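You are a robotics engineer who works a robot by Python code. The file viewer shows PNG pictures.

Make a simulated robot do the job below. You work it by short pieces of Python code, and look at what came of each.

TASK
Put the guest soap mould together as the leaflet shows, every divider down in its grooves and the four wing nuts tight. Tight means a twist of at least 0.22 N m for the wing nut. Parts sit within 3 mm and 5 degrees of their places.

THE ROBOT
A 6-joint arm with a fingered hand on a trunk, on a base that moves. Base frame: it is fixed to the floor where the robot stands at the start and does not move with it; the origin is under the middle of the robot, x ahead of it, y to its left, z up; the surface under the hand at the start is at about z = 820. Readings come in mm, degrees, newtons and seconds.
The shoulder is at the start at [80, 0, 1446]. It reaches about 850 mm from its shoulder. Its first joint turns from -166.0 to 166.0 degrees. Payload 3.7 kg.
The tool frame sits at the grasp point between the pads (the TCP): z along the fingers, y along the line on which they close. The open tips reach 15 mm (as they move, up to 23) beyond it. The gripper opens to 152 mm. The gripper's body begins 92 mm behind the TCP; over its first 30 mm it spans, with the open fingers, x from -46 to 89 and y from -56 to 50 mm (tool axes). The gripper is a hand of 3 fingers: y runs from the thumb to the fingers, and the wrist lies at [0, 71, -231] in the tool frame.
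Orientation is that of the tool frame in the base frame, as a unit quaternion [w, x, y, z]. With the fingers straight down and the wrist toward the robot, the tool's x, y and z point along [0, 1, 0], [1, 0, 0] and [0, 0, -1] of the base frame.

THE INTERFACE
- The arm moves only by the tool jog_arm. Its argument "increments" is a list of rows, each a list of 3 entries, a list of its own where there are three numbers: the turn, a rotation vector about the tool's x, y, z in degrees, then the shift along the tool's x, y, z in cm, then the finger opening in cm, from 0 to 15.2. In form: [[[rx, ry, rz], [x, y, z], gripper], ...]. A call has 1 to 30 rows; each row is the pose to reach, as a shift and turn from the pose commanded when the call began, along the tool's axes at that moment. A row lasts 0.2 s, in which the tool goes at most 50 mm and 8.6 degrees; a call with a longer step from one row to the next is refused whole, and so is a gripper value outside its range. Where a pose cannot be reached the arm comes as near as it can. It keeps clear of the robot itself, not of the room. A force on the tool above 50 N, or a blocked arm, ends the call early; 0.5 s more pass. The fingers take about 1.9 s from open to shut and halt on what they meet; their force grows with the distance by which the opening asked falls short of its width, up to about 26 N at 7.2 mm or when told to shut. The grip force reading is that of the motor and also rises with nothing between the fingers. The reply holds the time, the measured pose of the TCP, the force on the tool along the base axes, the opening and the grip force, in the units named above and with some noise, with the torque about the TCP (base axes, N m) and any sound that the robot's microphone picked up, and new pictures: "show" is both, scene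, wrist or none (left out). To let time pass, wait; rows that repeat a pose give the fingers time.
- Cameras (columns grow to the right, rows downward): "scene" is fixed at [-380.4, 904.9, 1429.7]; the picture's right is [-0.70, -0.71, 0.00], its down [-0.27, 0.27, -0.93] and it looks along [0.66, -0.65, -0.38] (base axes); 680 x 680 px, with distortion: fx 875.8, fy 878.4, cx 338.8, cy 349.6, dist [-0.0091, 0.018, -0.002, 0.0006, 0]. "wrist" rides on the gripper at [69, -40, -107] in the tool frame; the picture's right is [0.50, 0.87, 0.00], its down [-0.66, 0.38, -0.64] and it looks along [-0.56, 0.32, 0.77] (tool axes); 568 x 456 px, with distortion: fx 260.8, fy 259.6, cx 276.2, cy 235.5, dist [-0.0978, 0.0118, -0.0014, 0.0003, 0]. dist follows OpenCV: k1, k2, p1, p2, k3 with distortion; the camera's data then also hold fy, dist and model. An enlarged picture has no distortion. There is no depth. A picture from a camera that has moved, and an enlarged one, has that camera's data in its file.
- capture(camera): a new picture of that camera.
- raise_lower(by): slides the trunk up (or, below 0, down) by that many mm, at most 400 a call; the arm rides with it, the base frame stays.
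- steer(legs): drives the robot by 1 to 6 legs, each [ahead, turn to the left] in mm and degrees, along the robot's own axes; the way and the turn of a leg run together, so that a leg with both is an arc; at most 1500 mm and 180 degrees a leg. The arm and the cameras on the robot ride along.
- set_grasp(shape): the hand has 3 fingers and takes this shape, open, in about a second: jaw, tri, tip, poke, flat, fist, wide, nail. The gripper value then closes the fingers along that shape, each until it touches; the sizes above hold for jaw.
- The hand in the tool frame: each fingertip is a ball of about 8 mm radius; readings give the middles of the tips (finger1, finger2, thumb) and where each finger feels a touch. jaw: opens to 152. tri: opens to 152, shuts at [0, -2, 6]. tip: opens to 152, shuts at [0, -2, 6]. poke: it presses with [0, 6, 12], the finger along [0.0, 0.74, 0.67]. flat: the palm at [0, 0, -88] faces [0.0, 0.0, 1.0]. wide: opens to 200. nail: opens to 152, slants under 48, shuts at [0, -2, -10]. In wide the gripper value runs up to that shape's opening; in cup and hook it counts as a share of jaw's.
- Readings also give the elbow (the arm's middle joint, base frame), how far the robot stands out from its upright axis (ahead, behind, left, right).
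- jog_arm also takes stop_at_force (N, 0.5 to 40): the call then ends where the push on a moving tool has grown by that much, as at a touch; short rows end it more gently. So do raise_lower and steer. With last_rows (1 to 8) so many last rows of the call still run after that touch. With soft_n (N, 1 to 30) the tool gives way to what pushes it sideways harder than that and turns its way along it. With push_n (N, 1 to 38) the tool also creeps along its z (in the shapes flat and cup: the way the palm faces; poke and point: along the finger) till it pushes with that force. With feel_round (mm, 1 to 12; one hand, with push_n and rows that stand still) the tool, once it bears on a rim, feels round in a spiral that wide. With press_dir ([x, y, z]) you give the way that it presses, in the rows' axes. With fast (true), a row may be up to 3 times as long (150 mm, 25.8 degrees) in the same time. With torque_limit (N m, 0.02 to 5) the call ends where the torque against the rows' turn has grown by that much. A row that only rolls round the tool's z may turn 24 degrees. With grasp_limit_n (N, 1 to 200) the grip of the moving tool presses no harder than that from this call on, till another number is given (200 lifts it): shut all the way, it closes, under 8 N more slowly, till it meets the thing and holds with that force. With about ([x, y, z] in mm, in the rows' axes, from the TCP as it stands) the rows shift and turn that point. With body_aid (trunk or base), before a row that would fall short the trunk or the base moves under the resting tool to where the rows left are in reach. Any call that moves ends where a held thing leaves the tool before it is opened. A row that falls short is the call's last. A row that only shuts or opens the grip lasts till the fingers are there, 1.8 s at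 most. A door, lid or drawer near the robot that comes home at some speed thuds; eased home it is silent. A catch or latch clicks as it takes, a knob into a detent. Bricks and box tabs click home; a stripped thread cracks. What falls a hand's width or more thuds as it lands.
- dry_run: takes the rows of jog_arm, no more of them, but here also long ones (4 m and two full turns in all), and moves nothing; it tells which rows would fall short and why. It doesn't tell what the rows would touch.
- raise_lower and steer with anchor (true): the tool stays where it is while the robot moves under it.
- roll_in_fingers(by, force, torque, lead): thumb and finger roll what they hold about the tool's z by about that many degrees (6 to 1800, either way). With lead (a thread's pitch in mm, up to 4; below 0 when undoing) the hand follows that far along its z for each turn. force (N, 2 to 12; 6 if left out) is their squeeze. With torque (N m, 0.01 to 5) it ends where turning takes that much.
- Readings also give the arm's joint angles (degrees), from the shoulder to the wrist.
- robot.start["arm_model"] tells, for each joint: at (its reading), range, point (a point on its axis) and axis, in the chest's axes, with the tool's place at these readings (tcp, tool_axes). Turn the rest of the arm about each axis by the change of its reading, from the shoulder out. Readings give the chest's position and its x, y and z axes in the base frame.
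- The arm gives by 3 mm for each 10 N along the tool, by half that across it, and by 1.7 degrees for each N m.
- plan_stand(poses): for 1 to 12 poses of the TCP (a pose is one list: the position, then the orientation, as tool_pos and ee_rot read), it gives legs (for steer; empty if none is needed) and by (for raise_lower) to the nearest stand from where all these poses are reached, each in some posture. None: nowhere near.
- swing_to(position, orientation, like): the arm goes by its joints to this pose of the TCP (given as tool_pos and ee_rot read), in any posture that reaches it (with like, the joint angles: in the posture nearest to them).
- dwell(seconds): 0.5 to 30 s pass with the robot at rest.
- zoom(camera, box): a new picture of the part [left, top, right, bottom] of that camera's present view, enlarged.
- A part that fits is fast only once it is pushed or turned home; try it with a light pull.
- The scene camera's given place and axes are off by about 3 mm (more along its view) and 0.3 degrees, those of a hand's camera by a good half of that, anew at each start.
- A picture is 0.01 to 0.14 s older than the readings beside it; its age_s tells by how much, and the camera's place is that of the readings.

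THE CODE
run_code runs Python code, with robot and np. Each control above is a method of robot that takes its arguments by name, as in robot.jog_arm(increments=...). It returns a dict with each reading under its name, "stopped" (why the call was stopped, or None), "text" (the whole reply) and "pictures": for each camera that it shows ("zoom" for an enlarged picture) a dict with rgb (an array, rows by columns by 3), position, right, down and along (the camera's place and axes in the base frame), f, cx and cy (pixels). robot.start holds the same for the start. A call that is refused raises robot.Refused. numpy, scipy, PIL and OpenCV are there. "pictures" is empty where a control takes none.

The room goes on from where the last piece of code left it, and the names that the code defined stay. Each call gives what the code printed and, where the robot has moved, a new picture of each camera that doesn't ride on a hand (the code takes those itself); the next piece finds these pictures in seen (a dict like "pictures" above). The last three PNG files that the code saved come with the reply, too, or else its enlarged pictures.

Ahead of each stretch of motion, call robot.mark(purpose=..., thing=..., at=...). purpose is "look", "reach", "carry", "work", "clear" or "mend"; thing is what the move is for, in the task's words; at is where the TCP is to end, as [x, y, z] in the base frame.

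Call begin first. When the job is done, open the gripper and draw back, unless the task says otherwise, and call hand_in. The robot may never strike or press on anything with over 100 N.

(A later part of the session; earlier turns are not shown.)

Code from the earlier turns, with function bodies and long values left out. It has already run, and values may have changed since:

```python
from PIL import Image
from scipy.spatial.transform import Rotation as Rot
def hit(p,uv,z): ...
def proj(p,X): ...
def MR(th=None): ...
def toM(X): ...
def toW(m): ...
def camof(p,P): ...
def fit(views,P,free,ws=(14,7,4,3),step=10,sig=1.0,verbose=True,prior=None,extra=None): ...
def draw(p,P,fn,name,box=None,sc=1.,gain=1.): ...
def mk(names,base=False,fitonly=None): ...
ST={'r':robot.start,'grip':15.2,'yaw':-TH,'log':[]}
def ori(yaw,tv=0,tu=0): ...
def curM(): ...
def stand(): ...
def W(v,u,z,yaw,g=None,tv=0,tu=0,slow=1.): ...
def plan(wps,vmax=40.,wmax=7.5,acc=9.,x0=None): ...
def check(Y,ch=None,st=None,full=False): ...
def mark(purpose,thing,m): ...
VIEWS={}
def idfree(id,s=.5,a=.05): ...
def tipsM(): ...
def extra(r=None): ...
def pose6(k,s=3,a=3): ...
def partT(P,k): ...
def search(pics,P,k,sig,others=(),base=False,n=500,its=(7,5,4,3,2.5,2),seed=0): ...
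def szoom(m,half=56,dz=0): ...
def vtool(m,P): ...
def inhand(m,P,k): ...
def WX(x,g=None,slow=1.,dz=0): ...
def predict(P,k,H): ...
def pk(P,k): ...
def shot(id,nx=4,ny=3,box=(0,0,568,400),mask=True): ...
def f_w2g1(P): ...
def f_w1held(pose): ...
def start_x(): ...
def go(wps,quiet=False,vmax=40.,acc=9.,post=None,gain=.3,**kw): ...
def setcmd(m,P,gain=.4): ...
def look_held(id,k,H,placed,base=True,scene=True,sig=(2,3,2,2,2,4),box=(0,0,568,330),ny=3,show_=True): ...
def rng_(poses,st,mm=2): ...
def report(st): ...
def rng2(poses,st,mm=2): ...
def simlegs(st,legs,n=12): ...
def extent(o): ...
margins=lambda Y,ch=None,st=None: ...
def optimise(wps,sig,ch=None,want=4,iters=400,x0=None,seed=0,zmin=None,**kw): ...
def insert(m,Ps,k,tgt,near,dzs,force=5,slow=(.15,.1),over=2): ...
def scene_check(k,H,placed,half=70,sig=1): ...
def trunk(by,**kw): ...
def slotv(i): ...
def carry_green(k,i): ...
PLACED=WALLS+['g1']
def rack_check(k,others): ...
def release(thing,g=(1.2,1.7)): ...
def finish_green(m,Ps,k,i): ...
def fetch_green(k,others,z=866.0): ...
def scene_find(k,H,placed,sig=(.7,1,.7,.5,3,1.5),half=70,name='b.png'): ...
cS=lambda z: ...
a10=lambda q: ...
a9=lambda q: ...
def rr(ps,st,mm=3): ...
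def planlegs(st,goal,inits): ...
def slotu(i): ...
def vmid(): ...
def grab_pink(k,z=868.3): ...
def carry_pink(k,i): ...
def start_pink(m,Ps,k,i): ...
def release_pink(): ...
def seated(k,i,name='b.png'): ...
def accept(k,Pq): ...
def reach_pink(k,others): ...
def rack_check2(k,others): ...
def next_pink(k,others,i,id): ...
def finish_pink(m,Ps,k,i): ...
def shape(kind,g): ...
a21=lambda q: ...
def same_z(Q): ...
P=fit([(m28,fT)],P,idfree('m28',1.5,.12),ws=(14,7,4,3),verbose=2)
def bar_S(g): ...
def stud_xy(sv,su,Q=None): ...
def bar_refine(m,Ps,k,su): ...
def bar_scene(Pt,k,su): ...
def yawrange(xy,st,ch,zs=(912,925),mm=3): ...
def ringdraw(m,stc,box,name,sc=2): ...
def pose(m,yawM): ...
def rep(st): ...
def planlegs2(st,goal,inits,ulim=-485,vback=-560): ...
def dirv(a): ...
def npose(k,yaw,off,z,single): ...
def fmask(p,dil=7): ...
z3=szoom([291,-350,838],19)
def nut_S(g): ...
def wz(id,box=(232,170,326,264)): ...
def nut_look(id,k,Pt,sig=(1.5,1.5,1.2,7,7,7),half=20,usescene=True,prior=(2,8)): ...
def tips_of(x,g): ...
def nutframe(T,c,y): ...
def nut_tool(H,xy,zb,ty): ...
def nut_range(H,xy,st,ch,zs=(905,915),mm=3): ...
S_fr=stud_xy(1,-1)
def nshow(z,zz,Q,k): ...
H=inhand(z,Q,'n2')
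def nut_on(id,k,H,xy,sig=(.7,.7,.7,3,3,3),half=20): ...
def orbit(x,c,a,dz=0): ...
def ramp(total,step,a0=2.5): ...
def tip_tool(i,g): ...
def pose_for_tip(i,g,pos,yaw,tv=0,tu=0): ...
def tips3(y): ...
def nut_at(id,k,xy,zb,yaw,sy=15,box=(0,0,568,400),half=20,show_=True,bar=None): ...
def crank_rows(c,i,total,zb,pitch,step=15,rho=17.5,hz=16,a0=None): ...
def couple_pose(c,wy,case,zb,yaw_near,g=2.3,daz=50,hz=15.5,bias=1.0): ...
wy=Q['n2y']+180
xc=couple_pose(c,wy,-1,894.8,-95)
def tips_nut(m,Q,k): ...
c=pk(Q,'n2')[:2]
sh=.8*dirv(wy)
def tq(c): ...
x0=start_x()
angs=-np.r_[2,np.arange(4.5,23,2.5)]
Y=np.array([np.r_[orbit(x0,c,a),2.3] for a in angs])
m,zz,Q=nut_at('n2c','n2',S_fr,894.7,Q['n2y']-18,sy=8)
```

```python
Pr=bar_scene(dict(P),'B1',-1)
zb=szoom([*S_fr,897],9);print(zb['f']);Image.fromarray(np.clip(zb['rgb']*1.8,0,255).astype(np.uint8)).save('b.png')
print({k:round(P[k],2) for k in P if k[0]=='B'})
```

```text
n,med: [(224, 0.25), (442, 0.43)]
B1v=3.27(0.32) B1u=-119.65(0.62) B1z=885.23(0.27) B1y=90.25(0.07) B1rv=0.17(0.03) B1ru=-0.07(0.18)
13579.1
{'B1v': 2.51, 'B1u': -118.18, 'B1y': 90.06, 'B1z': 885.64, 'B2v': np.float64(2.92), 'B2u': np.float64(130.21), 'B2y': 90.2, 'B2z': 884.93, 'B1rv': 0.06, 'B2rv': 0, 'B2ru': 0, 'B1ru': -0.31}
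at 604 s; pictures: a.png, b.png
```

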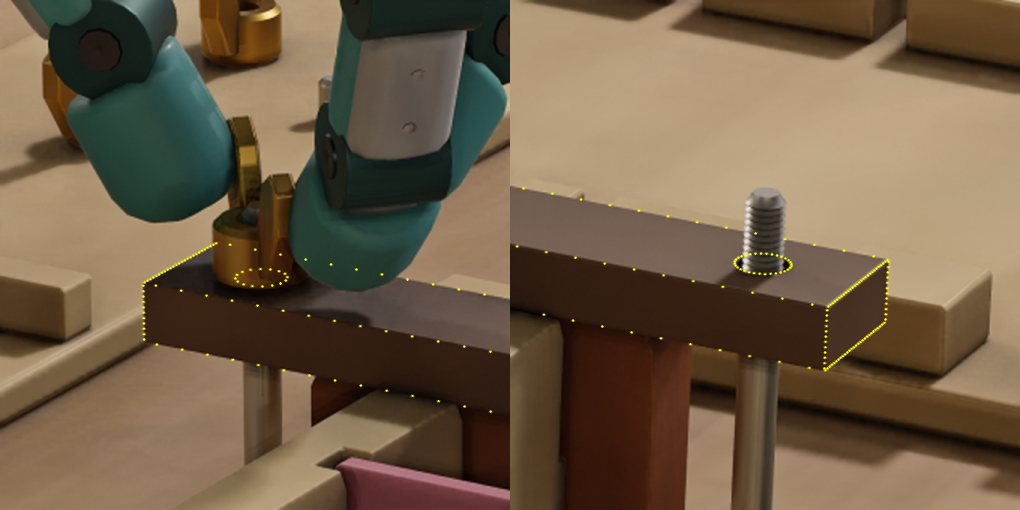

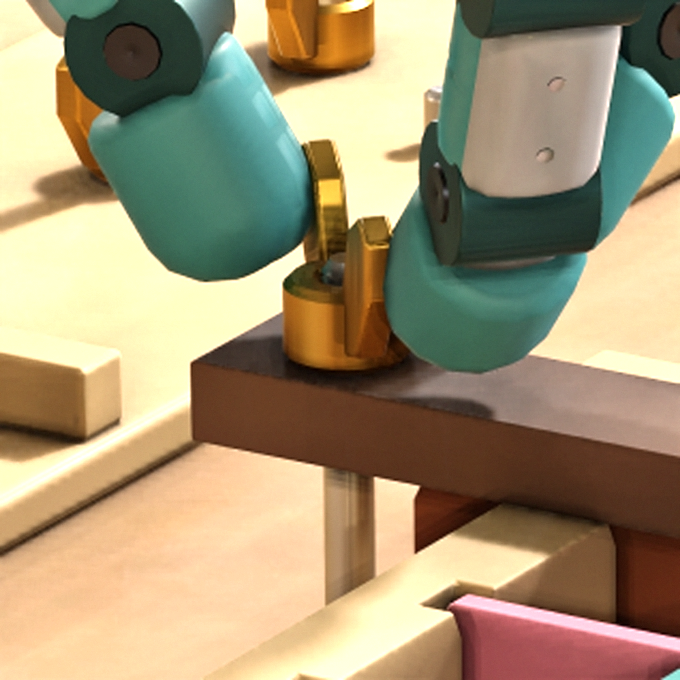

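```python
Hn1=H  # nested hold, finger1 on the hub
def rotH(H,a):
    R=Rot.from_euler('z',a,degrees=True).as_matrix();return (R@H[0],R@H[1])
HnT=rotH(Hn1,-120);Hn2=rotH(Hn1,120);Hup=(Rot.from_euler('ZYX',[0,0,180],degrees=True).as_matrix(),np.array([0,0,16.5]))
print(HnT[0][:,2],Hn2[0][:,2],Hn1[0][:,2])
st=stand()[0]
for nm,s in (('nr',(-1,-1)),('nl',(-1,1)),('fl',(1,1))):
    for hn,h in (('up',Hup),('T',HnT),('f1',Hn1),('f2',Hn2)):
        print(nm,hn,[(ch_,nut_range(h,stud_xy(*s),st,ch_,zs=(898,915))) for ch_ in (1280,1340,1400,1440,1475)])
for k,y in (('n3',-180.7),('n4',-167.7),('n4',-175),('n1',-103.8),('n1',-163.8)):
    print(k,y,[(tv,rr([[P[k+'v'],P[k+'u'],z_,y,tv,0] for z_ in (844,868)],st)) for tv in (0,2,4,8)])
mb=VIEWS['b1l'];pc=camof(mb,P)
for uv in ((530,101),(650,188)): print(toM(hit(pc,(uv[0]/.55,uv[1]/.55),837)).round(1))
for uv in ((738,197),(716,497),(328,420)): print(toM(hit(camof(z3,P),(uv[0]/1.3,uv[1]/1.3),837.3)).round(1))
```

```text
[-0.09 -0.53 -0.85] [-0.41  0.34 -0.85] [ 0.5   0.19 -0.85]
nr up [(1280, (0, 0)), (1340, (0, 0)), (1400, (-156, -98)), (1440, (-158, -86)), (1475, (-158, -78))]
nr T [(1280, (0, 0)), (1340, (-150, -118)), (1400, (-170, -114)), (1440, (-168, -110)), (1475, (-168, -106))]
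nr f1 [(1280, (0, 0)), (1340, (-140, -138)), (1400, (-132, -56)), (1440, (-128, -50)), (1475, (-124, -44))]
nr f2 [(1280, (0, 0)), (1340, (-200, -188)), (1400, (-200, -192)), (1440, (-162, -122)), (1475, (-168, -102))]
nl up [(1280, (-162, -142)), (1340, (-190, -138)), (1400, (-114, -44)), (1440, (-116, -34)), (1475, (-116, -22))]
nl T [(1280, (-120, -54)), (1340, (-122, -52)), (1400, (-124, -46)), (1440, (-126, -42)), (1475, (-126, -34))]
nl f1 [(1280, (-122, -44)), (1340, (-114, -22)), (1400, (-106, -8)), (1440, (-102, 0)), (1475, (-100, 10))]
nl f2 [(1280, (0, 0)), (1340, (-200, -136)), (1400, (-200, -142)), (1440, (-116, -40)), (1475, (-120, -16))]
fl up [(1280, (-134, -50)), (1340, (-136, -44)), (1400, (-138, -64)), (1440, (-138, -82)), (1475, (-194, -154))]
fl T [(1280, (-140, -70)), (1340, (-142, -76)), (1400, (-144, -88)), (1440, (-146, -96)), (1475, (-200, -158))]
fl f1 [(1280, (-136, -34)), (1340, (-130, -20)), (1400, (-126, 8)), (1440, (-122, -2)), (1475, (-118, -14))]
fl f2 [(1280, (-200, -160)), (1340, (-200, -164)), (1400, (-200, -170)), (1440, (-200, -180)), (1475, (-200, -192))]
n3 -180.7 [(0, (950, 1260)), (2, (950, 1280)), (4, (950, 1295)), (8, (1010, 1320))]
n4 -167.7 [(0, (1050, 1120)), (2, (990, 1175)), (4, (955, 1210)), (8, (950, 1250))]
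n4 -175 [(0, (1015, 1160)), (2, (970, 1200)), (4, (950, 1225)), (8, (950, 1265))]
n1 -103.8 [(0, (950, 1240)), (2, (950, 1265)), (4, (950, 1285)), (8, (950, 1320))]
n1 -163.8 [(0, None), (2, None), (4, None), (8, None)]
[ 311.9 -355.4  837. ]
[ 260.2 -356.   837. ]
[ 309.5 -442.   837.3]
[ 257.6 -352.5  837.3]
[ 306.6 -353.4  837.3]
at 604 s; pictures: none, as the robot has not moved
```

```python
P.update({k:Q[k] for k in ('n2v','n2u','n2z','n2y')});P.update(n2rv=0,n2ru=0)
x0=start_x();yw=P['n3y']-270;xh=npose('n3',yw,1.5,868,yw+180);print(xh)
mark('clear','wing nut',x0+[0,0,25,0,0,0])
wps=[WX(orbit(x0,c,4,6),slow=.25),WX(orbit(x0,c,4,24),slow=.6),W(195,-215,1015,-168,2.8),WX(xh,2.8,dz=212)]
Y=plan(wps,x0=x0);check(Y)
go(Y[:],);extra()
mark('reach','wing nut',xh-[0,0,24,0,0,0])
zs=szoom([280,-200,840],60);draw(zs,P,mk(['n1','n3','n4']),'a.png',sc=1.4)
```

```text
[ 287.79 -325.45  868.   -180.65    0.      0.  ]
14 rows; min margin 9.4 at row 11; max joint step 9
t 607.6 M [ 286.54 -325.51 1079.4  -180.49   -0.06    0.16] F [ 0.1 -0.2 -0.6] T [ 0.02 -0.01  0.  ] gap 27.1 gf 0.1 stop: None
  rows 14 margin 10 err [-1.25 -0.06 -0.6   0.17 -0.06  0.16]
fingertips: [[19.0, 11.4, 6.5], [-19.5, 11.1, 5.9], [-0.7, -21.8, 5.9]] | joint angles: [11.9, 58.8, 0.0, 37.0, 11.5, -57.4, 162.2]
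at 608 s; pictures: scene, a.png
```

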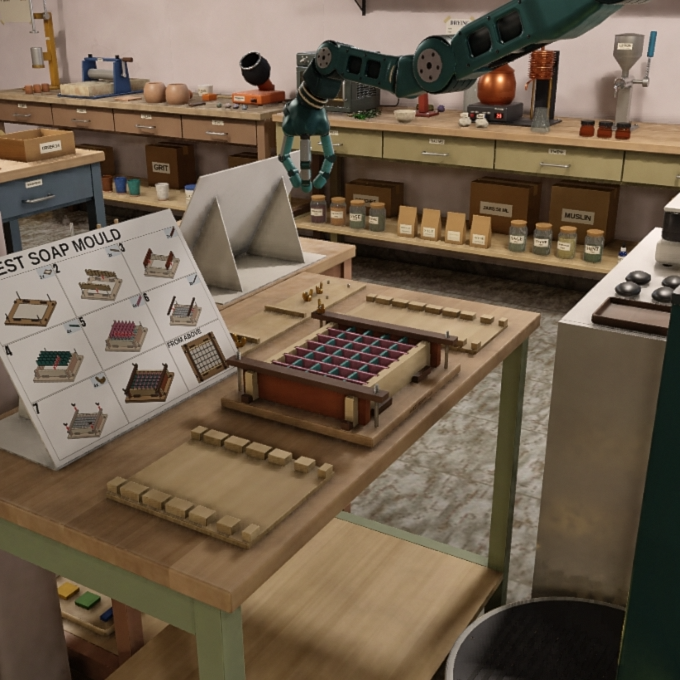

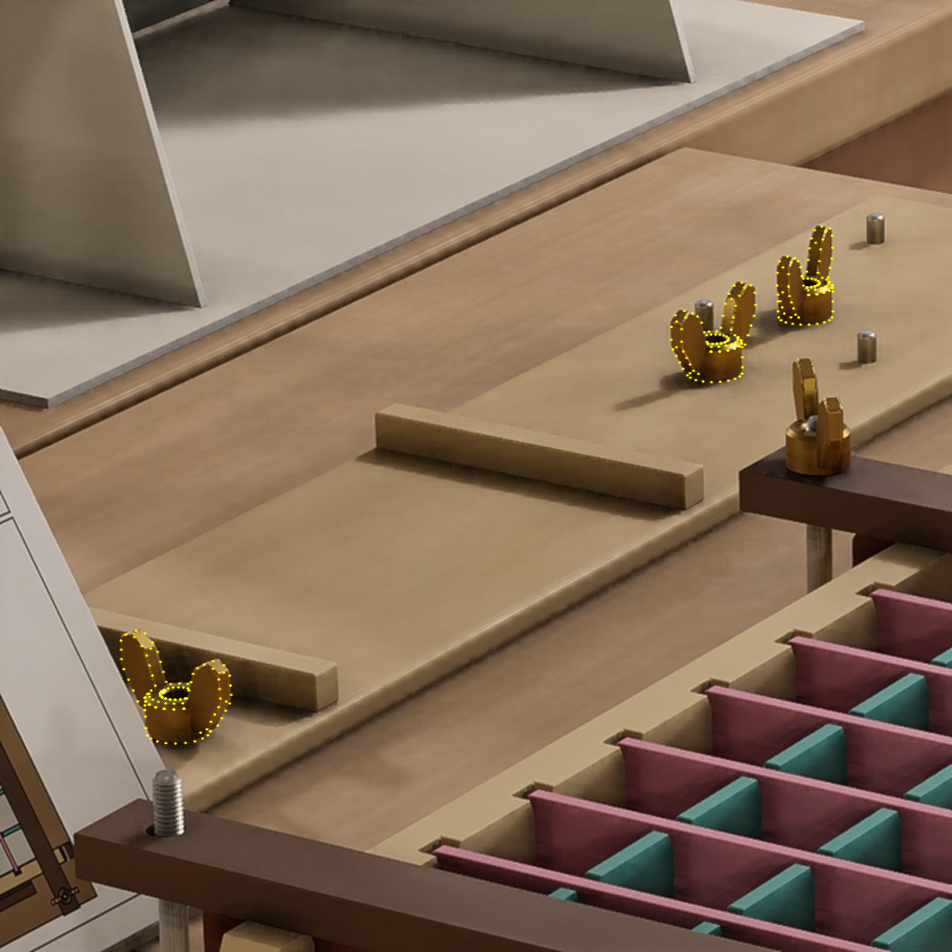

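```python
trunk(-209);extra()
def nut_tray(id,k,half=22):
    z=wz(id,(222,140,336,254));zz=fmask(szoom([P[k+'v'],P[k+'u'],842],half),9);fw=mk([k])
    Q=fit([(z,fw),(zz,fw)],P,idfree(id,1.2,.05)|{k+'v':.4,k+'u':.4,k+'y':3},ws=(12,8,5,3),step=4,verbose=2);nshow(z,zz,Q,k);return z,zz,Q
z,zz,Q=nut_tray('n3h','n3');tips_nut(z,Q,'n3')
```

```text
t 610.7 M [ 288.3  -325.81  871.35 -180.49    0.06    0.13] F [-0.1  0.8 -0.5] T [ 0.01  0.06 -0.05] gap 27.1 gf 0.0 stop: None
chain err [ 0.88 -0.34  0.53  0.11  0.08  0.08] ((np.float64(-415.7514536268169), np.float64(-167.36809774216414), np.float64(-3.610120895838614)), np.float64(1257.1))
fingertips: [[19.0, 11.4, 6.5], [-19.5, 11.1, 5.9], [-0.7, -21.8, 5.9]] | joint angles: [11.9, 58.8, 0.0, 37.0, 11.5, -57.3, 162.2]
n,med: [(413, 0.62), (368, 0.42)]
n3h_x=0.84(0.15) n3h_y=-0.40(0.20) n3h_z=-0.62(0.58) n3h_a=0.00(0.05) n3h_b=0.01(0.05) n3h_c=-0.00(0.05) n3v=289.15(0.07) n3u=-325.41(0.09) n3y=88.93(0.17)
tips [[-20.6, 12.4, 37.4], [17.9, 12.5, 38.1], [-0.5, -20.6, 38.1]]
at 611 s; pictures: scene, a.png
```

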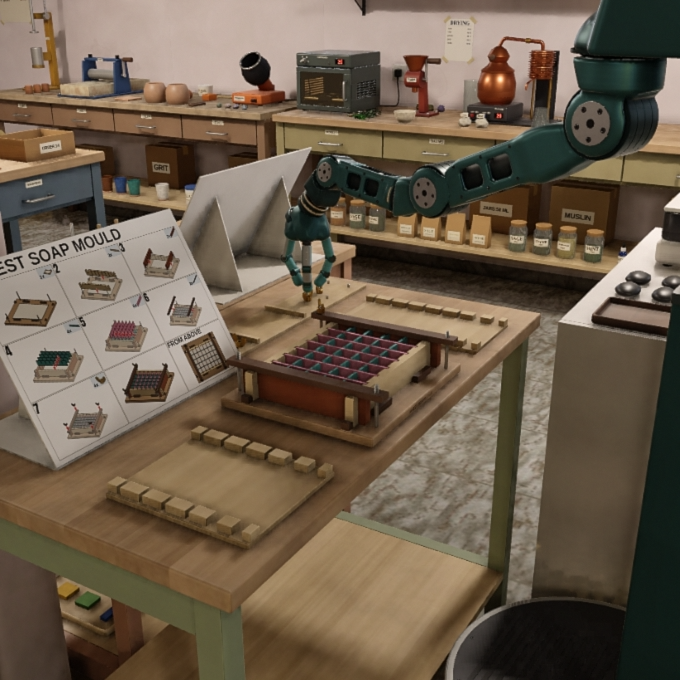

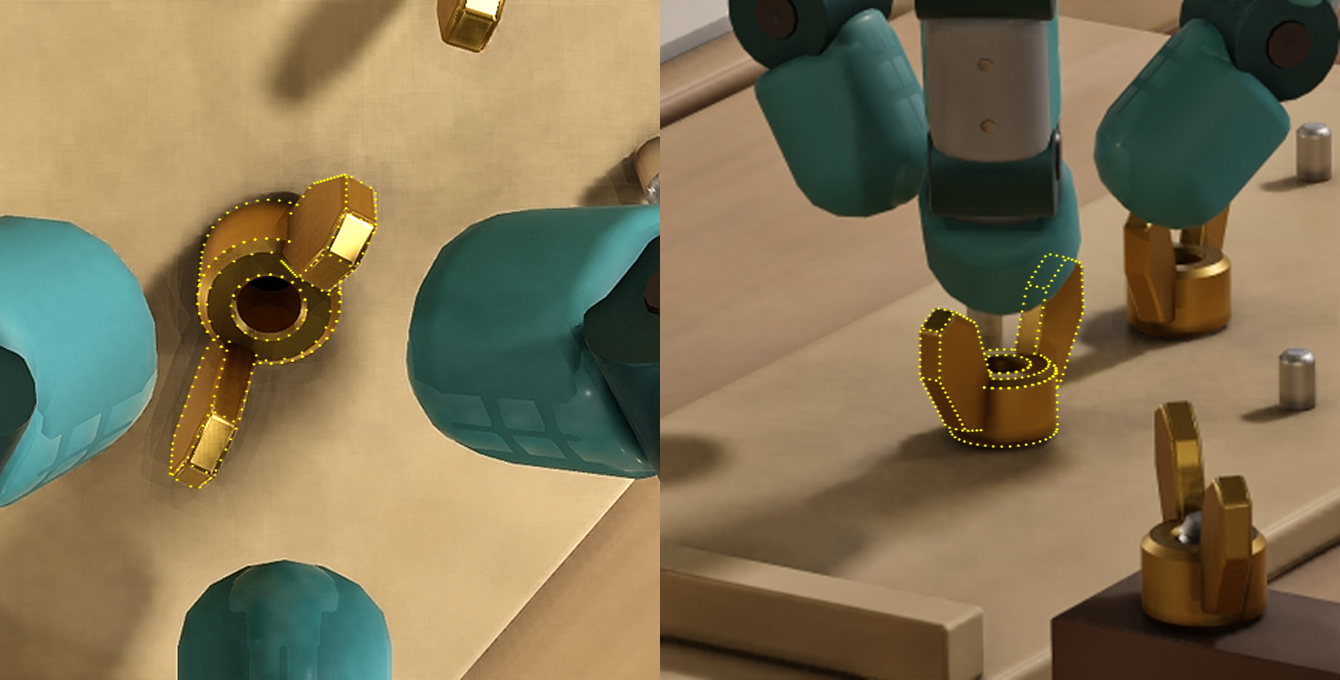

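```python
P.update({k:Q[k] for k in ('n3v','n3u','n3y')});yw=P['n3y']-270
setcmd(z,Q,.5)
x=npose('n3',yw,1.4,843.8,yw+180)
r=go([WX(x,2.8,dz=7,slow=.14),WX(x,2.45,slow=.05)],stop_at_force=1.5,grasp_limit_n=2.5);extra();print(tipsM().round(1))
z,zz,Q=nut_tray('n3i','n3');tips_nut(z,Q,'n3')
```

```text
visual tool [ 287.9  -326.85  871.57 -180.48    0.06    0.12] minus fused [-0.4  -1.04  0.22  0.01 -0.   -0.  ] minus chain [ 0.48 -1.38  0.74  0.12  0.08  0.08]
t 613.6 M [ 288.72 -325.86  844.04 -181.02    0.04    0.13] F [-0.1  0.7  0.8] T [0.   0.01 0.01] gap 26.1 gf 0.0 stop: stopped in row 8: the force on the tool changed by as much as was asked; the commanded pose now lies on the row's line, as far along as the tool got
  rows 8 margin 9 err [ 0.97 -0.48 -0.05  0.05  0.04  0.13]
fingertips: [[18.2, 10.5, 6.1], [-17.5, 9.7, 5.7], [-0.4, -20.2, 5.8]] | joint angles: [11.8, 60.7, 0.0, 26.9, 12.3, -49.1, 160.9] | stopped in row 8: the force on the tool changed by as much as was asked; the commanded pose now lies on the row's line, as far along as the tool got
[[ 277.9 -343.9  837.9]
 [ 279.3 -308.2  838.4]
 [ 308.9 -325.8  838.3]]
n,med: [(478, 0.4), (54, 0.54)]
n3i_x=0.24(0.15) n3i_y=-0.82(0.26) n3i_z=0.53(0.44) n3i_a=0.01(0.05) n3i_b=0.01(0.05) n3i_c=0.00(0.05) n3v=289.20(0.17) n3u=-325.29(0.26) n3y=88.52(0.20)
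tips [[-19.2, 10.9, 9.4], [16.5, 10.4, 9.9], [-0.4, -19.7, 9.7]]
at 614 s; pictures: scene, a.png
```

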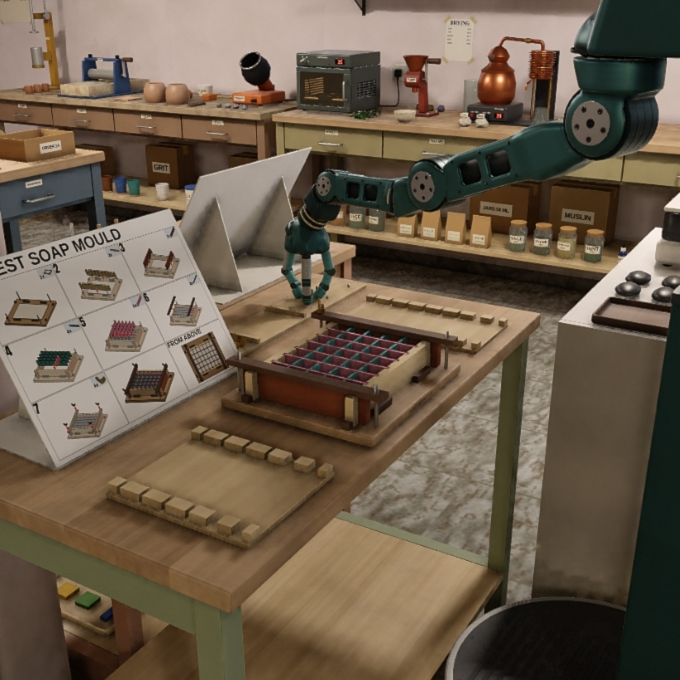

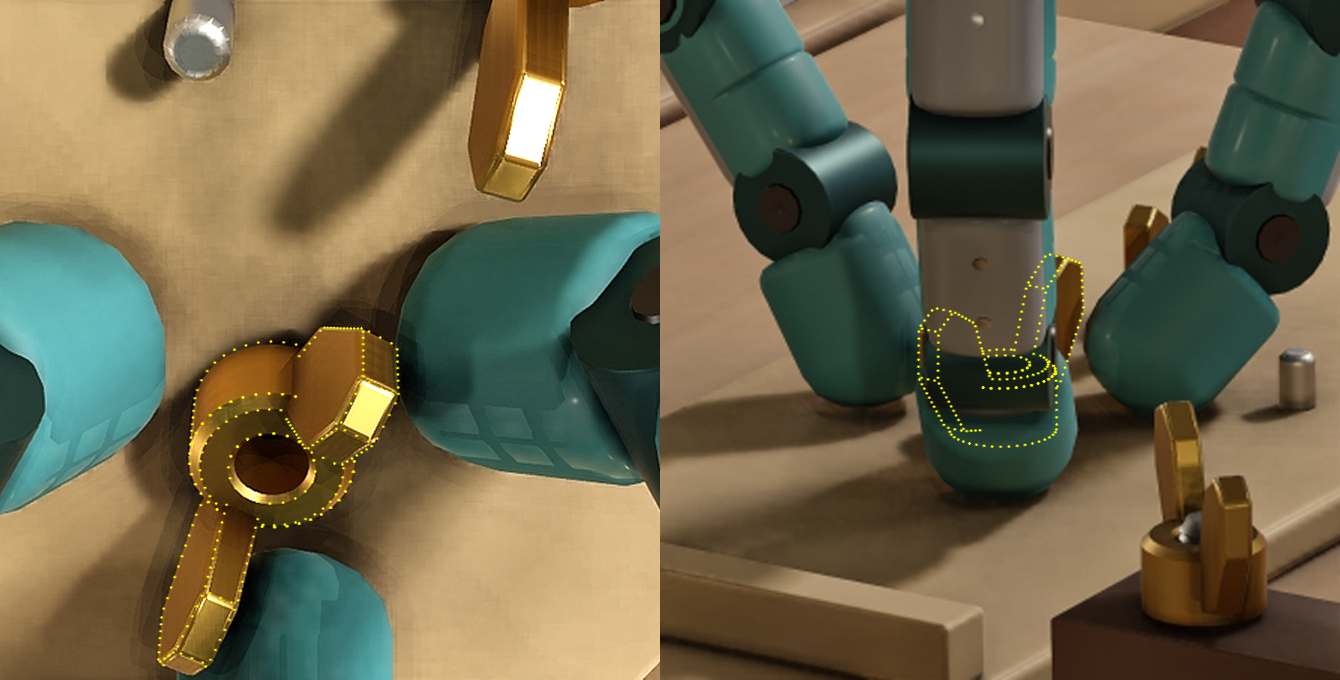

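```python
x2=start_x()+[-.4,.8,.25,0,0,0]
r=go([np.r_[x2,2.45],np.r_[x2,2.05],np.r_[x2,1.65],np.r_[x2,1.1]],grasp_limit_n=2.5);extra();print(tipsM().round(1))
z,zz,Q=nut_look('n3g','n3',dict(Q,n3rv=0,n3ru=0),sig=(1.5,1.5,.7,5,5,5),usescene=False,prior=(2,5));tips_nut(z,Q,'n3')
```

```text
t 615.0 M [ 287.24 -324.24  843.73 -180.95    0.04    0.12] F [ 0.1 -0.4  0.5] T [-0.   -0.01 -0.02] gap 17.1 gf 2.8 stop: None
  rows 4 margin 10 err [-0.11  0.35 -0.61  0.13  0.04  0.12]
mean force: [-0.18, 0.17, 0.13] | fingertips: [[13.7, 6.5, 5.3], [-12.3, 8.0, 4.9], [-0.4, -15.6, 6.1]] | touch: [[11.9, 0.5, 4.8], [-11.9, 0.4, 4.1], [0.2, -10.5, 6.1]] | joint angles: [11.7, 59.4, 0.0, 29.7, 12.0, -50.6, 161.3]
[[ 280.5 -337.8  838.4]
 [ 279.4 -311.8  838.9]
 [ 302.8 -324.1  837.6]]
n,med: [(392, 0.38)]
n3v=289.38(0.13) n3u=-324.60(0.27) n3z=828.73(0.34) n3y=87.90(0.17) n3rv=-0.37(0.30) n3ru=-0.16(0.33)
tips [[-13.5, 8.4, 9.7], [12.4, 10.4, 10.1], [1.0, -13.4, 8.9]]
at 615 s; pictures: scene, a.png
```

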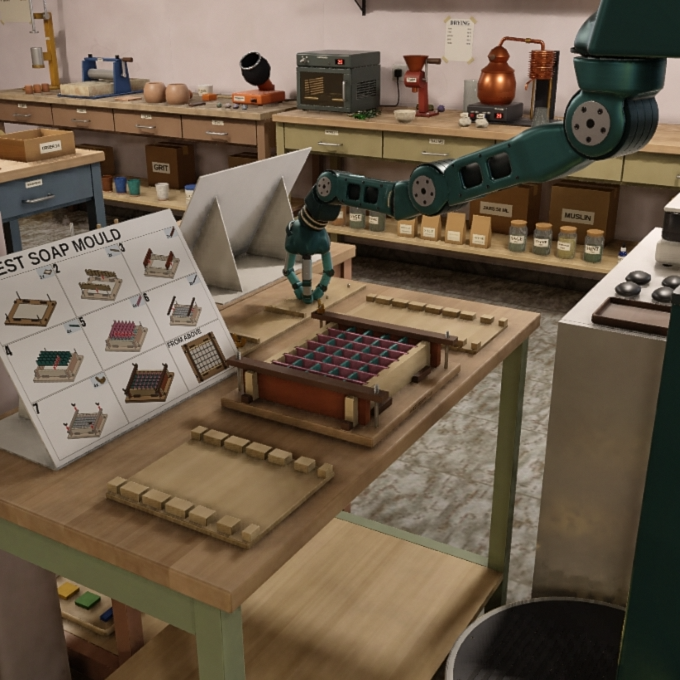

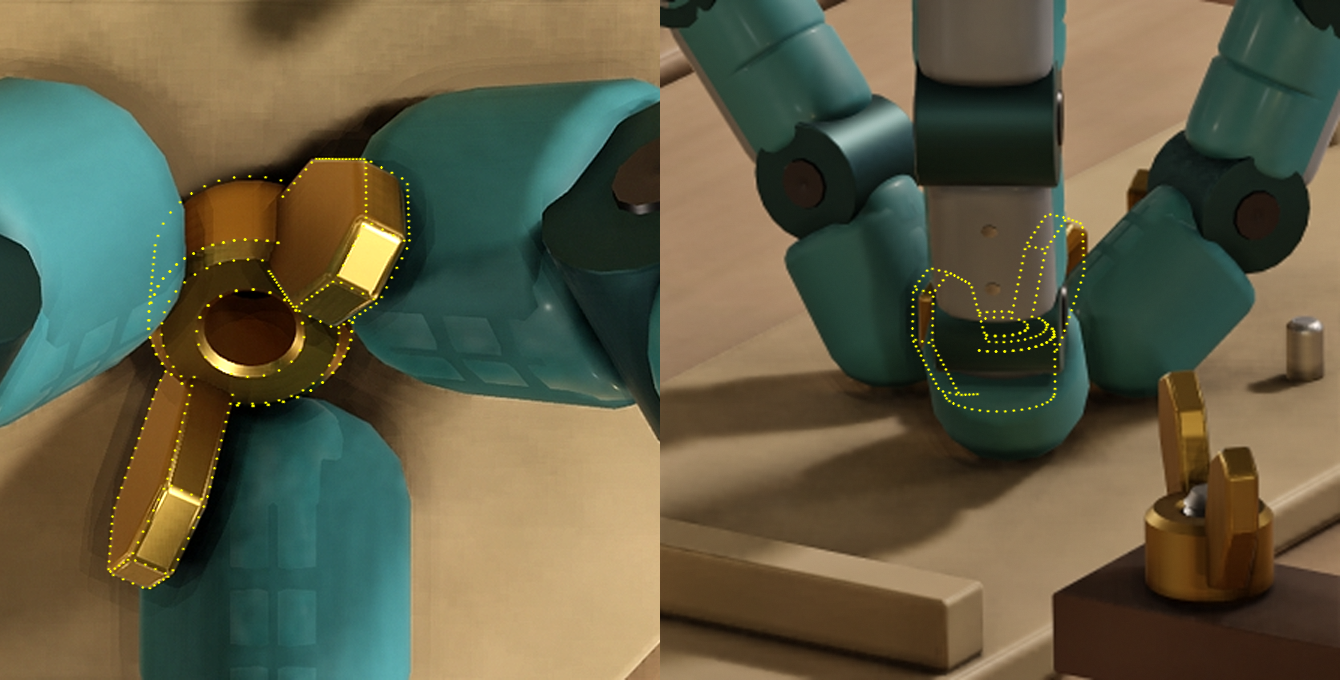

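```python
H=inhand(z,Q,'n3');print(H[1],Rot.from_matrix(H[0]).as_euler('ZYX',degrees=True))
S_nr=np.array(stud_xy(-1,-1));xh=nut_tool(H,S_nr,914,-82)
mark('carry','wing nut',xh);ST['chain']=curM()
trunk(213);extra()
z,zz,Q=nut_look('n3k','n3',predict(P,'n3',H),sig=(1,1,1,4,6,6),usescene=True,prior=(2,5))
H=inhand(z,Q,'n3');print(H[1],Rot.from_matrix(H[0]).as_euler('ZYX',degrees=True))
print(nut_range(H,S_nr,*stand(),zs=(898,915)))
```

```text
[ 0.36 -2.13 15.  ] [-178.85    0.04  179.67]
t 618.2 M [ 287.35 -324.13 1055.31 -180.94    0.02    0.13] F [ 0.4 -0.1  0.6] T [-0.02 -0.06  0.02] gap 17.0 gf 2.4 stop: None
chain err [ 0.11  0.1  -1.42  0.01 -0.03  0.  ] ((np.float64(-415.2632011099222), np.float64(-167.08242401262999), np.float64(-3.610120895838614)), np.float64(1468.1))
fingertips: [[13.7, 6.5, 5.3], [-12.3, 8.0, 4.9], [-0.4, -15.6, 6.1]] | touch: [[11.8, -0.1, 4.9], [-12.2, 0.0, 5.2], [-0.9, -10.0, 5.9]] | joint angles: [11.7, 59.4, 0.0, 29.8, 12.0, -50.7, 161.3]
n,med: [(251, 0.84), (49, 0.66)]
n3v=290.19(0.12) n3u=-323.96(0.16) n3z=1038.71(0.08) n3y=87.88(0.22) n3rv=15.28(0.36) n3ru=-8.47(0.52)
[-0.18 -2.83 16.6 ] [-178.81    8.34 -164.71]
(-154, -86)
at 618 s; pictures: scene, a.png
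```

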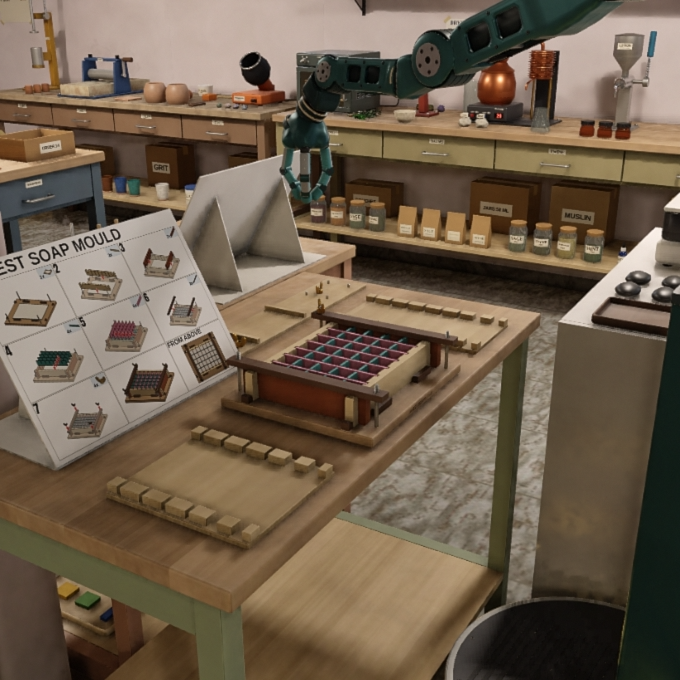

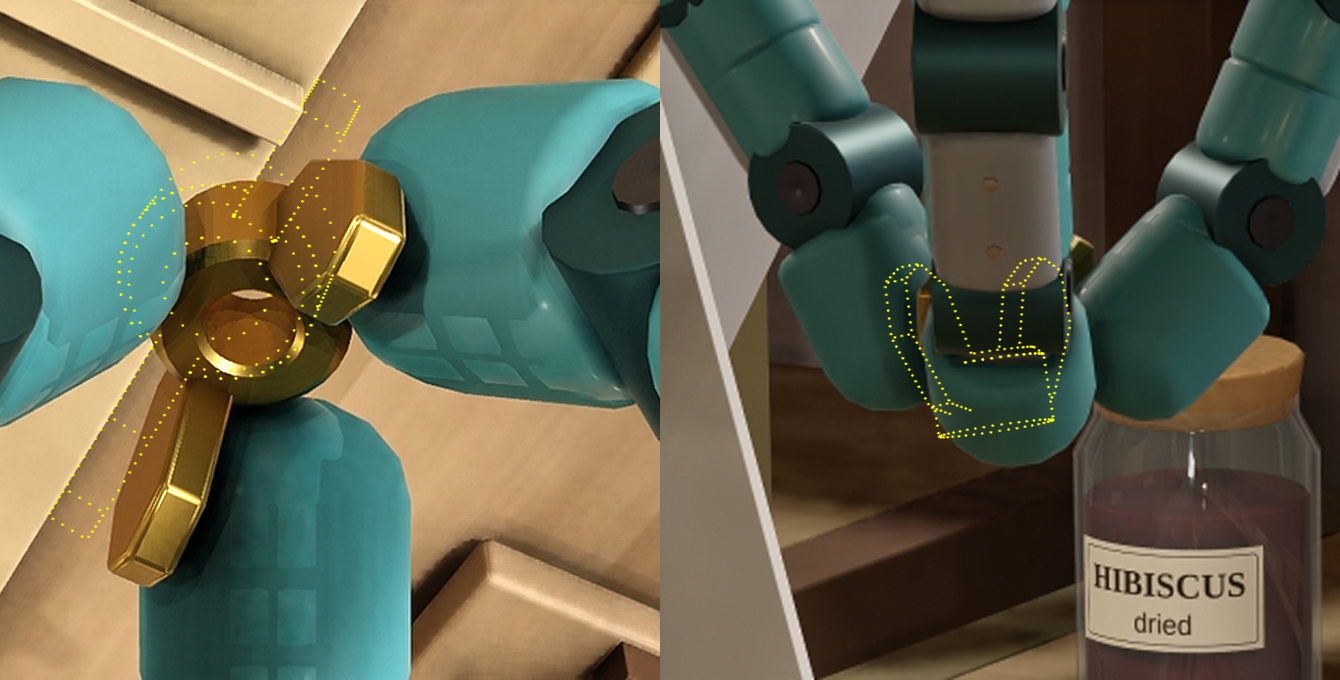

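```python
H=inhand(VIEWS['n3g'],dict(P,n3v=289.38,n3u=-324.60,n3z=828.73,n3y=87.90,n3rv=-.37,n3ru=-.16,**{k:v for k,v in Q.items() if k.startswith('n3g_')}),'n3')
Q=fit([(z,mk(['n3']))],predict(P,'n3',H),pose6('n3',.5,2),ws=(6,4,3),step=4);H=inhand(z,Q,'n3');print(H[1],Rot.from_matrix(H[0]).as_euler('ZYX',degrees=True))
print(nut_range(H,S_nr,*stand(),zs=(898,915)))
xh=nut_tool(H,S_nr,914,-82);print(xh)
wps=[W(90,-235,1000,-140),WX(xh+[14,-8,14,-5,0,0]),WX(xh,slow=.4)]
wps=optimise(wps,[[20,30,20,12,0,0],[3,3,2,2,0,0],[0]*6],want=3)
Y=plan(wps,x0=start_x());check(Y,full=True)
```

```text
n,med: [(415, 0.4)]
n3v=289.37(0.11) n3u=-324.41(0.20) n3z=1040.17(0.26) n3y=87.88(0.16) n3rv=0.05(0.27) n3ru=-0.18(0.26)
[ 0.28 -2.02 15.14] [-178.82    0.06 -179.94]
(-158, -80)
[-121.55 -120.85  929.13  -82.      0.05    0.06]
opt 19 rows, margin 5.1 [[90.0, -235.0, 1000.0, -140.0, 0.0, 0.0], [-108.0, -129.0, 943.0, -87.0, 0.0, 0.0], [-122.0, -121.0, 929.0, -82.0, 0.0, 0.0]]
[ 282. -322. 1055. -180.    0.    0.    1.] [ 12.  57.  36.  12. -54. 161.] 11
[ 270. -317. 1052. -178.    0.    0.    1.] [ 12.  52.  45.  13. -59. 159.] 13
[ 251. -309. 1046. -174.    0.    0.    1.] [ 12.  47.  55.  15. -64. 157.] 15
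[ 225. -297. 1039. -169.    0.    0.    1.] [ 12.  41.  65.  18. -70. 153.] 19
[ 192. -283. 1029. -162.    0.    0.    1.] [ 12.  34.  76.  22. -76. 147.] 25
[ 159. -268. 1020. -155.    0.    0.    1.] [ 13.  28.  84.  25. -81. 142.] 30
[ 126. -253. 1010. -148.    0.    0.    1.] [ 13.  23.  91.  29. -85. 137.] 30
[  95. -238. 1002. -141.    0.    0.    1.] [ 13.  18.  97.  32. -89. 132.] 26
[  65. -223.  993. -134.    0.    0.    1.] [ 12.  14. 102.  35. -93. 127.] 22
[  36. -208.  987. -127.    0.    0.    1.] [ 12.   9. 106.  37. -97. 122.] 18
[   8. -193.  981. -120.    0.    0.    1.] [  11.    5.  110.   39. -100.  117.] 15
[ -19. -178.  975. -113.    0.    0.    1.] [  10.    2.  113.   41. -103.  113.] 12
[ -45. -164.  968. -106.    0.    0.    1.] [   9.   -2.  116.   42. -106.  108.] 9
[ -70. -150.  960.  -99.    0.    0.    1.] [   7.   -5.  117.   43. -108.  103.] 7
[ -89. -139.  953.  -93.    0.    0.    1.] [   5.   -8.  118.   43. -109.   99.] 6
[-103. -131.  946.  -89.    0.    0.    1.] [   4.  -10.  118.   43. -110.   96.] 5
[-112. -126.  940.  -85.    0.    0.    1.] [   3.  -11.  118.   42. -110.   93.] 5
[-119. -122.  932.  -83.    0.    0.    1.] [   2.  -12.  117.   42. -110.   91.] 5
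[-122. -121.  929.  -82.    0.    0.    1.] [   1.  -12.  117.   42. -109.   90.] 6
19 rows; min margin 5.1 at row 16; max joint step 11
at 618 s; pictures: none, as the robot has not moved
```

```python
go(Y);extra()
def nut_over(id,k,H,xy,half=20):
    m=fmask(shot(id,4,3,(0,0,568,400)),15);Pt=predict(P,k,H)
    Pt=fit([(m,mk(PLACED,True))],Pt,idfree(id,.8,.1),ws=(8,4,3),verbose=2);Pt=predict(Pt,k,H)
    z=wz(id);zz=fmask(szoom([*xy,Pt[k+'z']],half),9);fw=mk([k])
    Q=fit([(z,fw)],Pt,pose6(k,1,3),ws=(12,7,4,3),step=4,verbose=False)
    Q=fit([(z,fw),(zz,fw),(m,mk(PLACED,True))],Q,pose6(k,1,3)|idfree(id,.5,.05),ws=(5,4,3),step=6)
    print('pred',pk(Pt,k),'off',pk(Q,k)[:2]-xy,'stud tip px',proj(camof(zz,Q),toW([*xy,907.2]))[0].round(1));nshow(z,zz,Q,k);return z,zz,Q
z,zz,Q=nut_over('n3m','n3',H,S_nr)
```

```text
t 622.4 M [-120.78 -120.97  929.04  -82.18   -0.11    0.2 ] F [-0.2  0.4 -0.2] T [0.02 0.03 0.02] gap 16.8 gf 2.7 stop: None
  rows 19 margin 5 err [ 0.77 -0.12 -0.09 -0.18 -0.16  0.14]
fingertips: [[13.7, 6.5, 5.3], [-12.3, 8.0, 4.9], [-0.4, -15.6, 6.1]] | touch: [[12.1, -0.1, 5.5], [-12.0, 0.0, 4.7], [0.2, -9.2, 6.5]] | joint angles: [1.4, -11.9, 0.0, 116.6, 41.9, -109.4, 90.0]
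n,med: [(496, 1.16)]
n3m_x=-0.51(0.25) n3m_y=-0.29(0.22) n3m_z=1.33(0.21) n3m_a=-0.02(0.08) n3m_b=-0.07(0.07) n3m_c=-0.04(0.06)
n,med: [(259, 0.47), (73, 1.63), (845, 0.79)]
n3v=-122.07(0.11) n3u=-118.74(0.12) n3z=913.24(0.10) n3y=-173.12(0.21) n3rv=0.29(0.36) n3ru=-0.45(0.28)
pred [-120.81 -118.87  913.91 -173.36   -0.15   -0.14] off [-0.52  0.05] stud tip px [341.8 394.3]
at 622 s; pictures: scene, a.png
```

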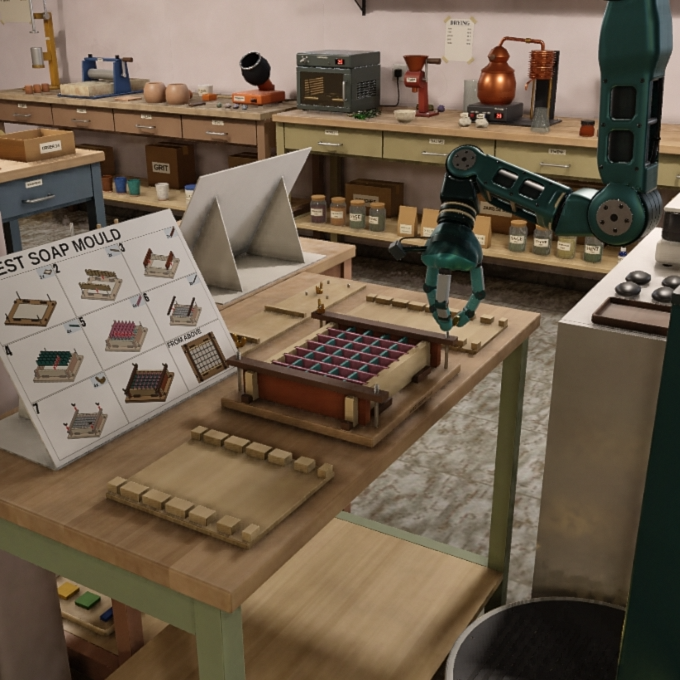

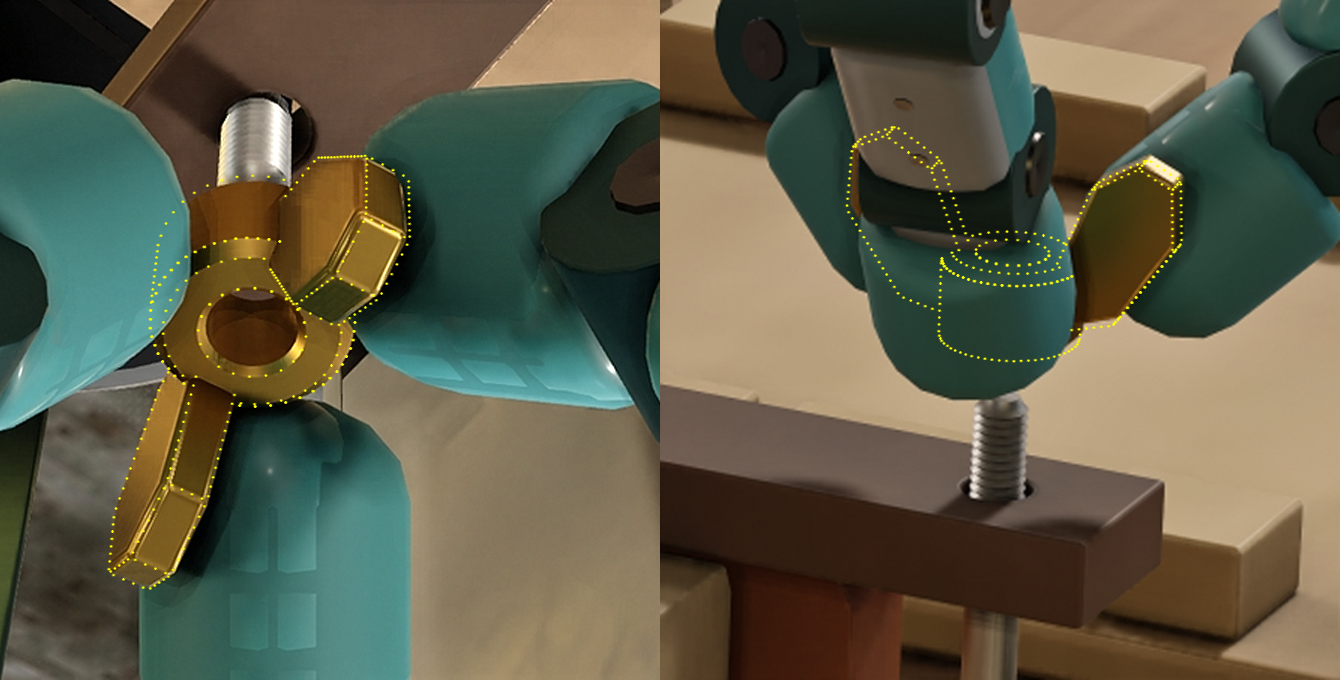

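```python
H=inhand(z,Q,'n3');print(H[1],Rot.from_matrix(H[0]).as_euler('ZYX',degrees=True))
setcmd(z,Q,.5)
xs=[nut_tool(H,S_nr,zb,-82) for zb in (909,904,900,897)]
r=go([WX(xs[0],slow=.06),WX(xs[1],slow=.03),WX(xs[2],slow=.04),WX(xs[3],slow=.02)],stop_at_force=1.5);extra()
def nut_on(id,k,H,xy,half=20):
    Pt=predict(P,k,H);z=wz(id);zz=fmask(szoom([*xy,Pt[k+'z']+4],half),9);fw=mk([k])
    Q=search([z],Pt,k,(.5,.5,.5,3,2,2),n=200,its=(6,4,3,2));Q=fit([(z,fw)],Q,pose6(k,1,3),ws=(6,4,3),step=4,verbose=False)
    Q=fit([(z,fw),(zz,fw)],Q,pose6(k,1,3)|idfree(id,.7,.05),ws=(8,5,3),step=4)
    print('pred',pk(Pt,k),'off',pk(Q,k)[:2]-xy);nshow(z,zz,Q,k);return z,zz,Q
z,zz,Q=nut_on('n3n','n3',H,S_nr);print(tipsM().round(1))
```

```text
[ 0.67 -2.01 14.62] [-179.05    0.3  -179.42]
visual tool [-122.42 -120.89  927.85  -82.18   -0.18    0.27] minus fused [-1.64  0.08 -1.2   0.01 -0.07  0.07] minus chain [-1.09 -0.01 -1.26 -0.12 -0.18  0.17]
t 625.2 M [-121.1  -119.72  914.43  -82.23    0.22    0.47] F [-0.3 -0.7 -0.3] T [ 0.   -0.03 -0.02] gap 16.9 gf 2.4 stop: stopped in row 11: the force on the tool changed by as much as was asked; the commanded pose now lies on the row's line, as far along as the tool got
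  rows 13 margin 6 err [ 0.9   1.31  0.01 -0.23 -0.01 -0.14]
fingertips: [[13.7, 6.5, 5.3], [-12.3, 8.0, 4.9], [-0.4, -15.6, 6.1]] | touch: [[11.7, 1.1, 4.8], [-12.0, -0.8, 5.6], [2.2, -9.1, 6.2]] | joint angles: [1.3, -12.4, 0.0, 113.7, 41.4, -106.6, 87.6] | stopped in row 11: the force on the tool changed by as much as was asked; the commanded pose now lies on the row's line, as far along as the tool got
n,med: [(415, 0.51), (103, 0.65)]
n3v=-121.81(0.23) n3u=-118.21(0.51) n3z=898.69(0.22) n3y=-173.28(0.18) n3rv=-0.24(0.27) n3ru=-0.49(0.29)
pred [-120.65 -117.52  899.84 -173.17    0.14   -0.03] off [-0.26  0.59]
[[-106.6 -124.3  909.1]
 [-132.2 -129.3  909.4]
 [-123.6 -104.3  908.4]]
at 625 s; pictures: scene, a.png
```

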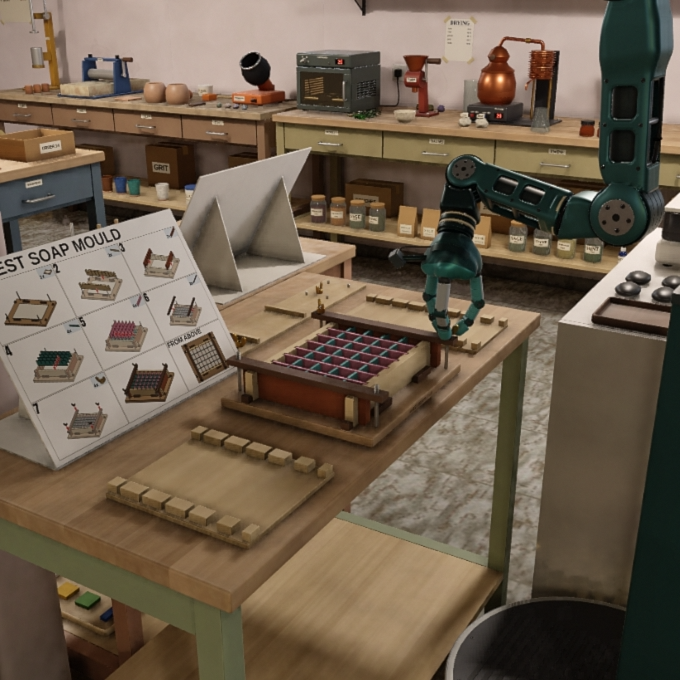

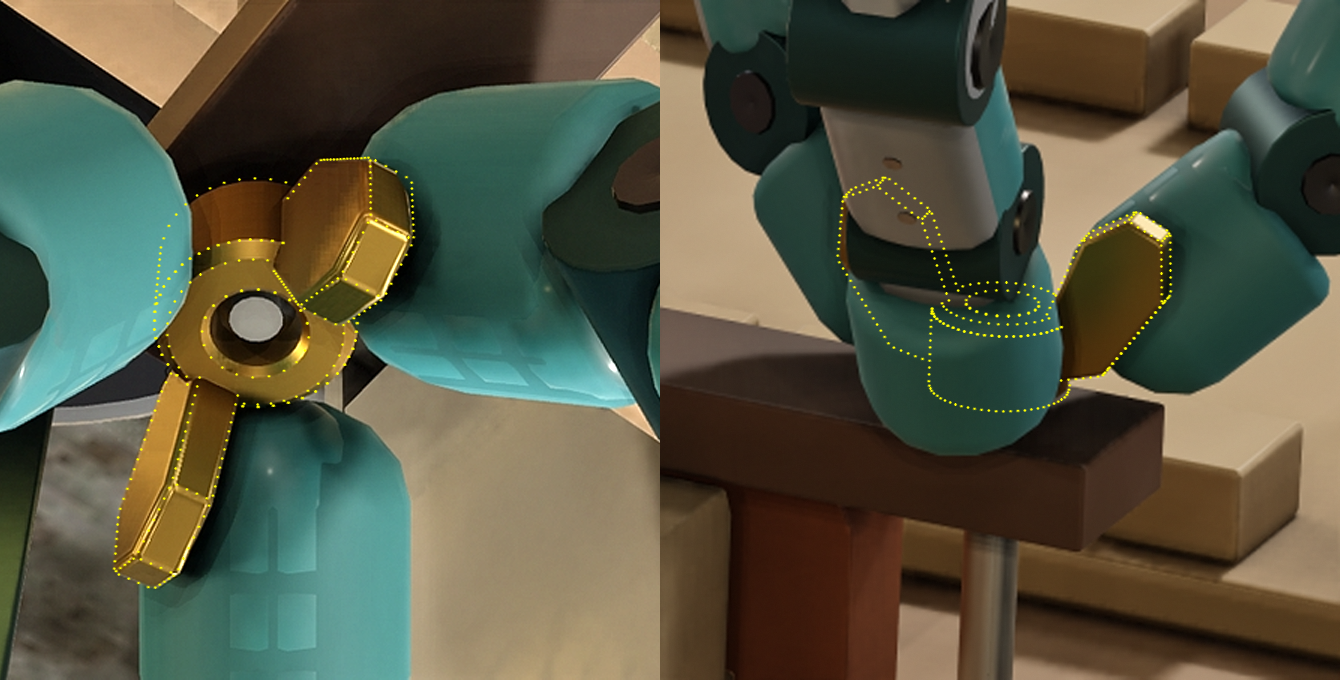

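```python
def start_stroke(H,total,step=7.8):
    x0=start_x();cc=(x0[:3]+ori(*x0[3:6])@H[1])[:2]
    Y=np.array([np.r_[orbit(x0,cc,a),ST['grip']] for a in ramp(-total,step)]);check(Y);mark('work','wing nut',Y[-1])
    dn_=(ori(*x0[3:6]).T@np.array([0,0,-1.])).round(4).tolist()
    r=go(Y,push_n=2,press_dir=dn_,torque_limit=0.2,grasp_limit_n=4.5);extra();return r
H=inhand(z,Q,'n3')
r=start_stroke(H,76)
z,zz,Q=nut_on('n3n','n3',H,S_nr);print(tipsM().round(1))
```

```text
12 rows; min margin 5.8 at row 11; max joint step 11
t 627.3 M [-122.4  -119.11  913.16 -130.58    0.54   -0.09] F [ 0.4 -0.1  2.5] T [-0.02 -0.    0.02] gap 15.6 gf 4.2 stop: None
  rows 12 margin 6 err [ 1.3   0.77 -1.27 27.42 -0.1  -0.02]
fingertips: [[12.1, 6.3, 5.3], [-12.3, 8.0, 4.9], [-0.4, -15.6, 6.1]] | touch: [[7.7, 1.7, 5.4], [-12.1, -0.5, 4.3], [0.5, -9.0, 6.0]] | joint angles: [-3.5, -22.6, 0.0, 121.1, 30.8, -72.1, 127.7] | out of reach, approached as far as the arm can: row 8 (row 8: the arm would meet the robot's body; short by 0.0 mm and 4.0 degrees)
n,med: [(397, 0.64), (231, 0.91)]
n3v=-122.03(0.23) n3u=-117.86(0.50) n3z=897.77(0.21) n3y=139.91(0.15) n3rv=0.09(0.30) n3ru=-1.29(0.22)
pred [-121.25 -118.01  897.6   138.36   -0.1    -0.29] off [-0.48  0.93]
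[[-117.3 -131.8  907.9]
 [-136.9 -117.2  908.1]
 [-112.5 -107.   907.1]]
at 627 s; pictures: scene, a.png
```

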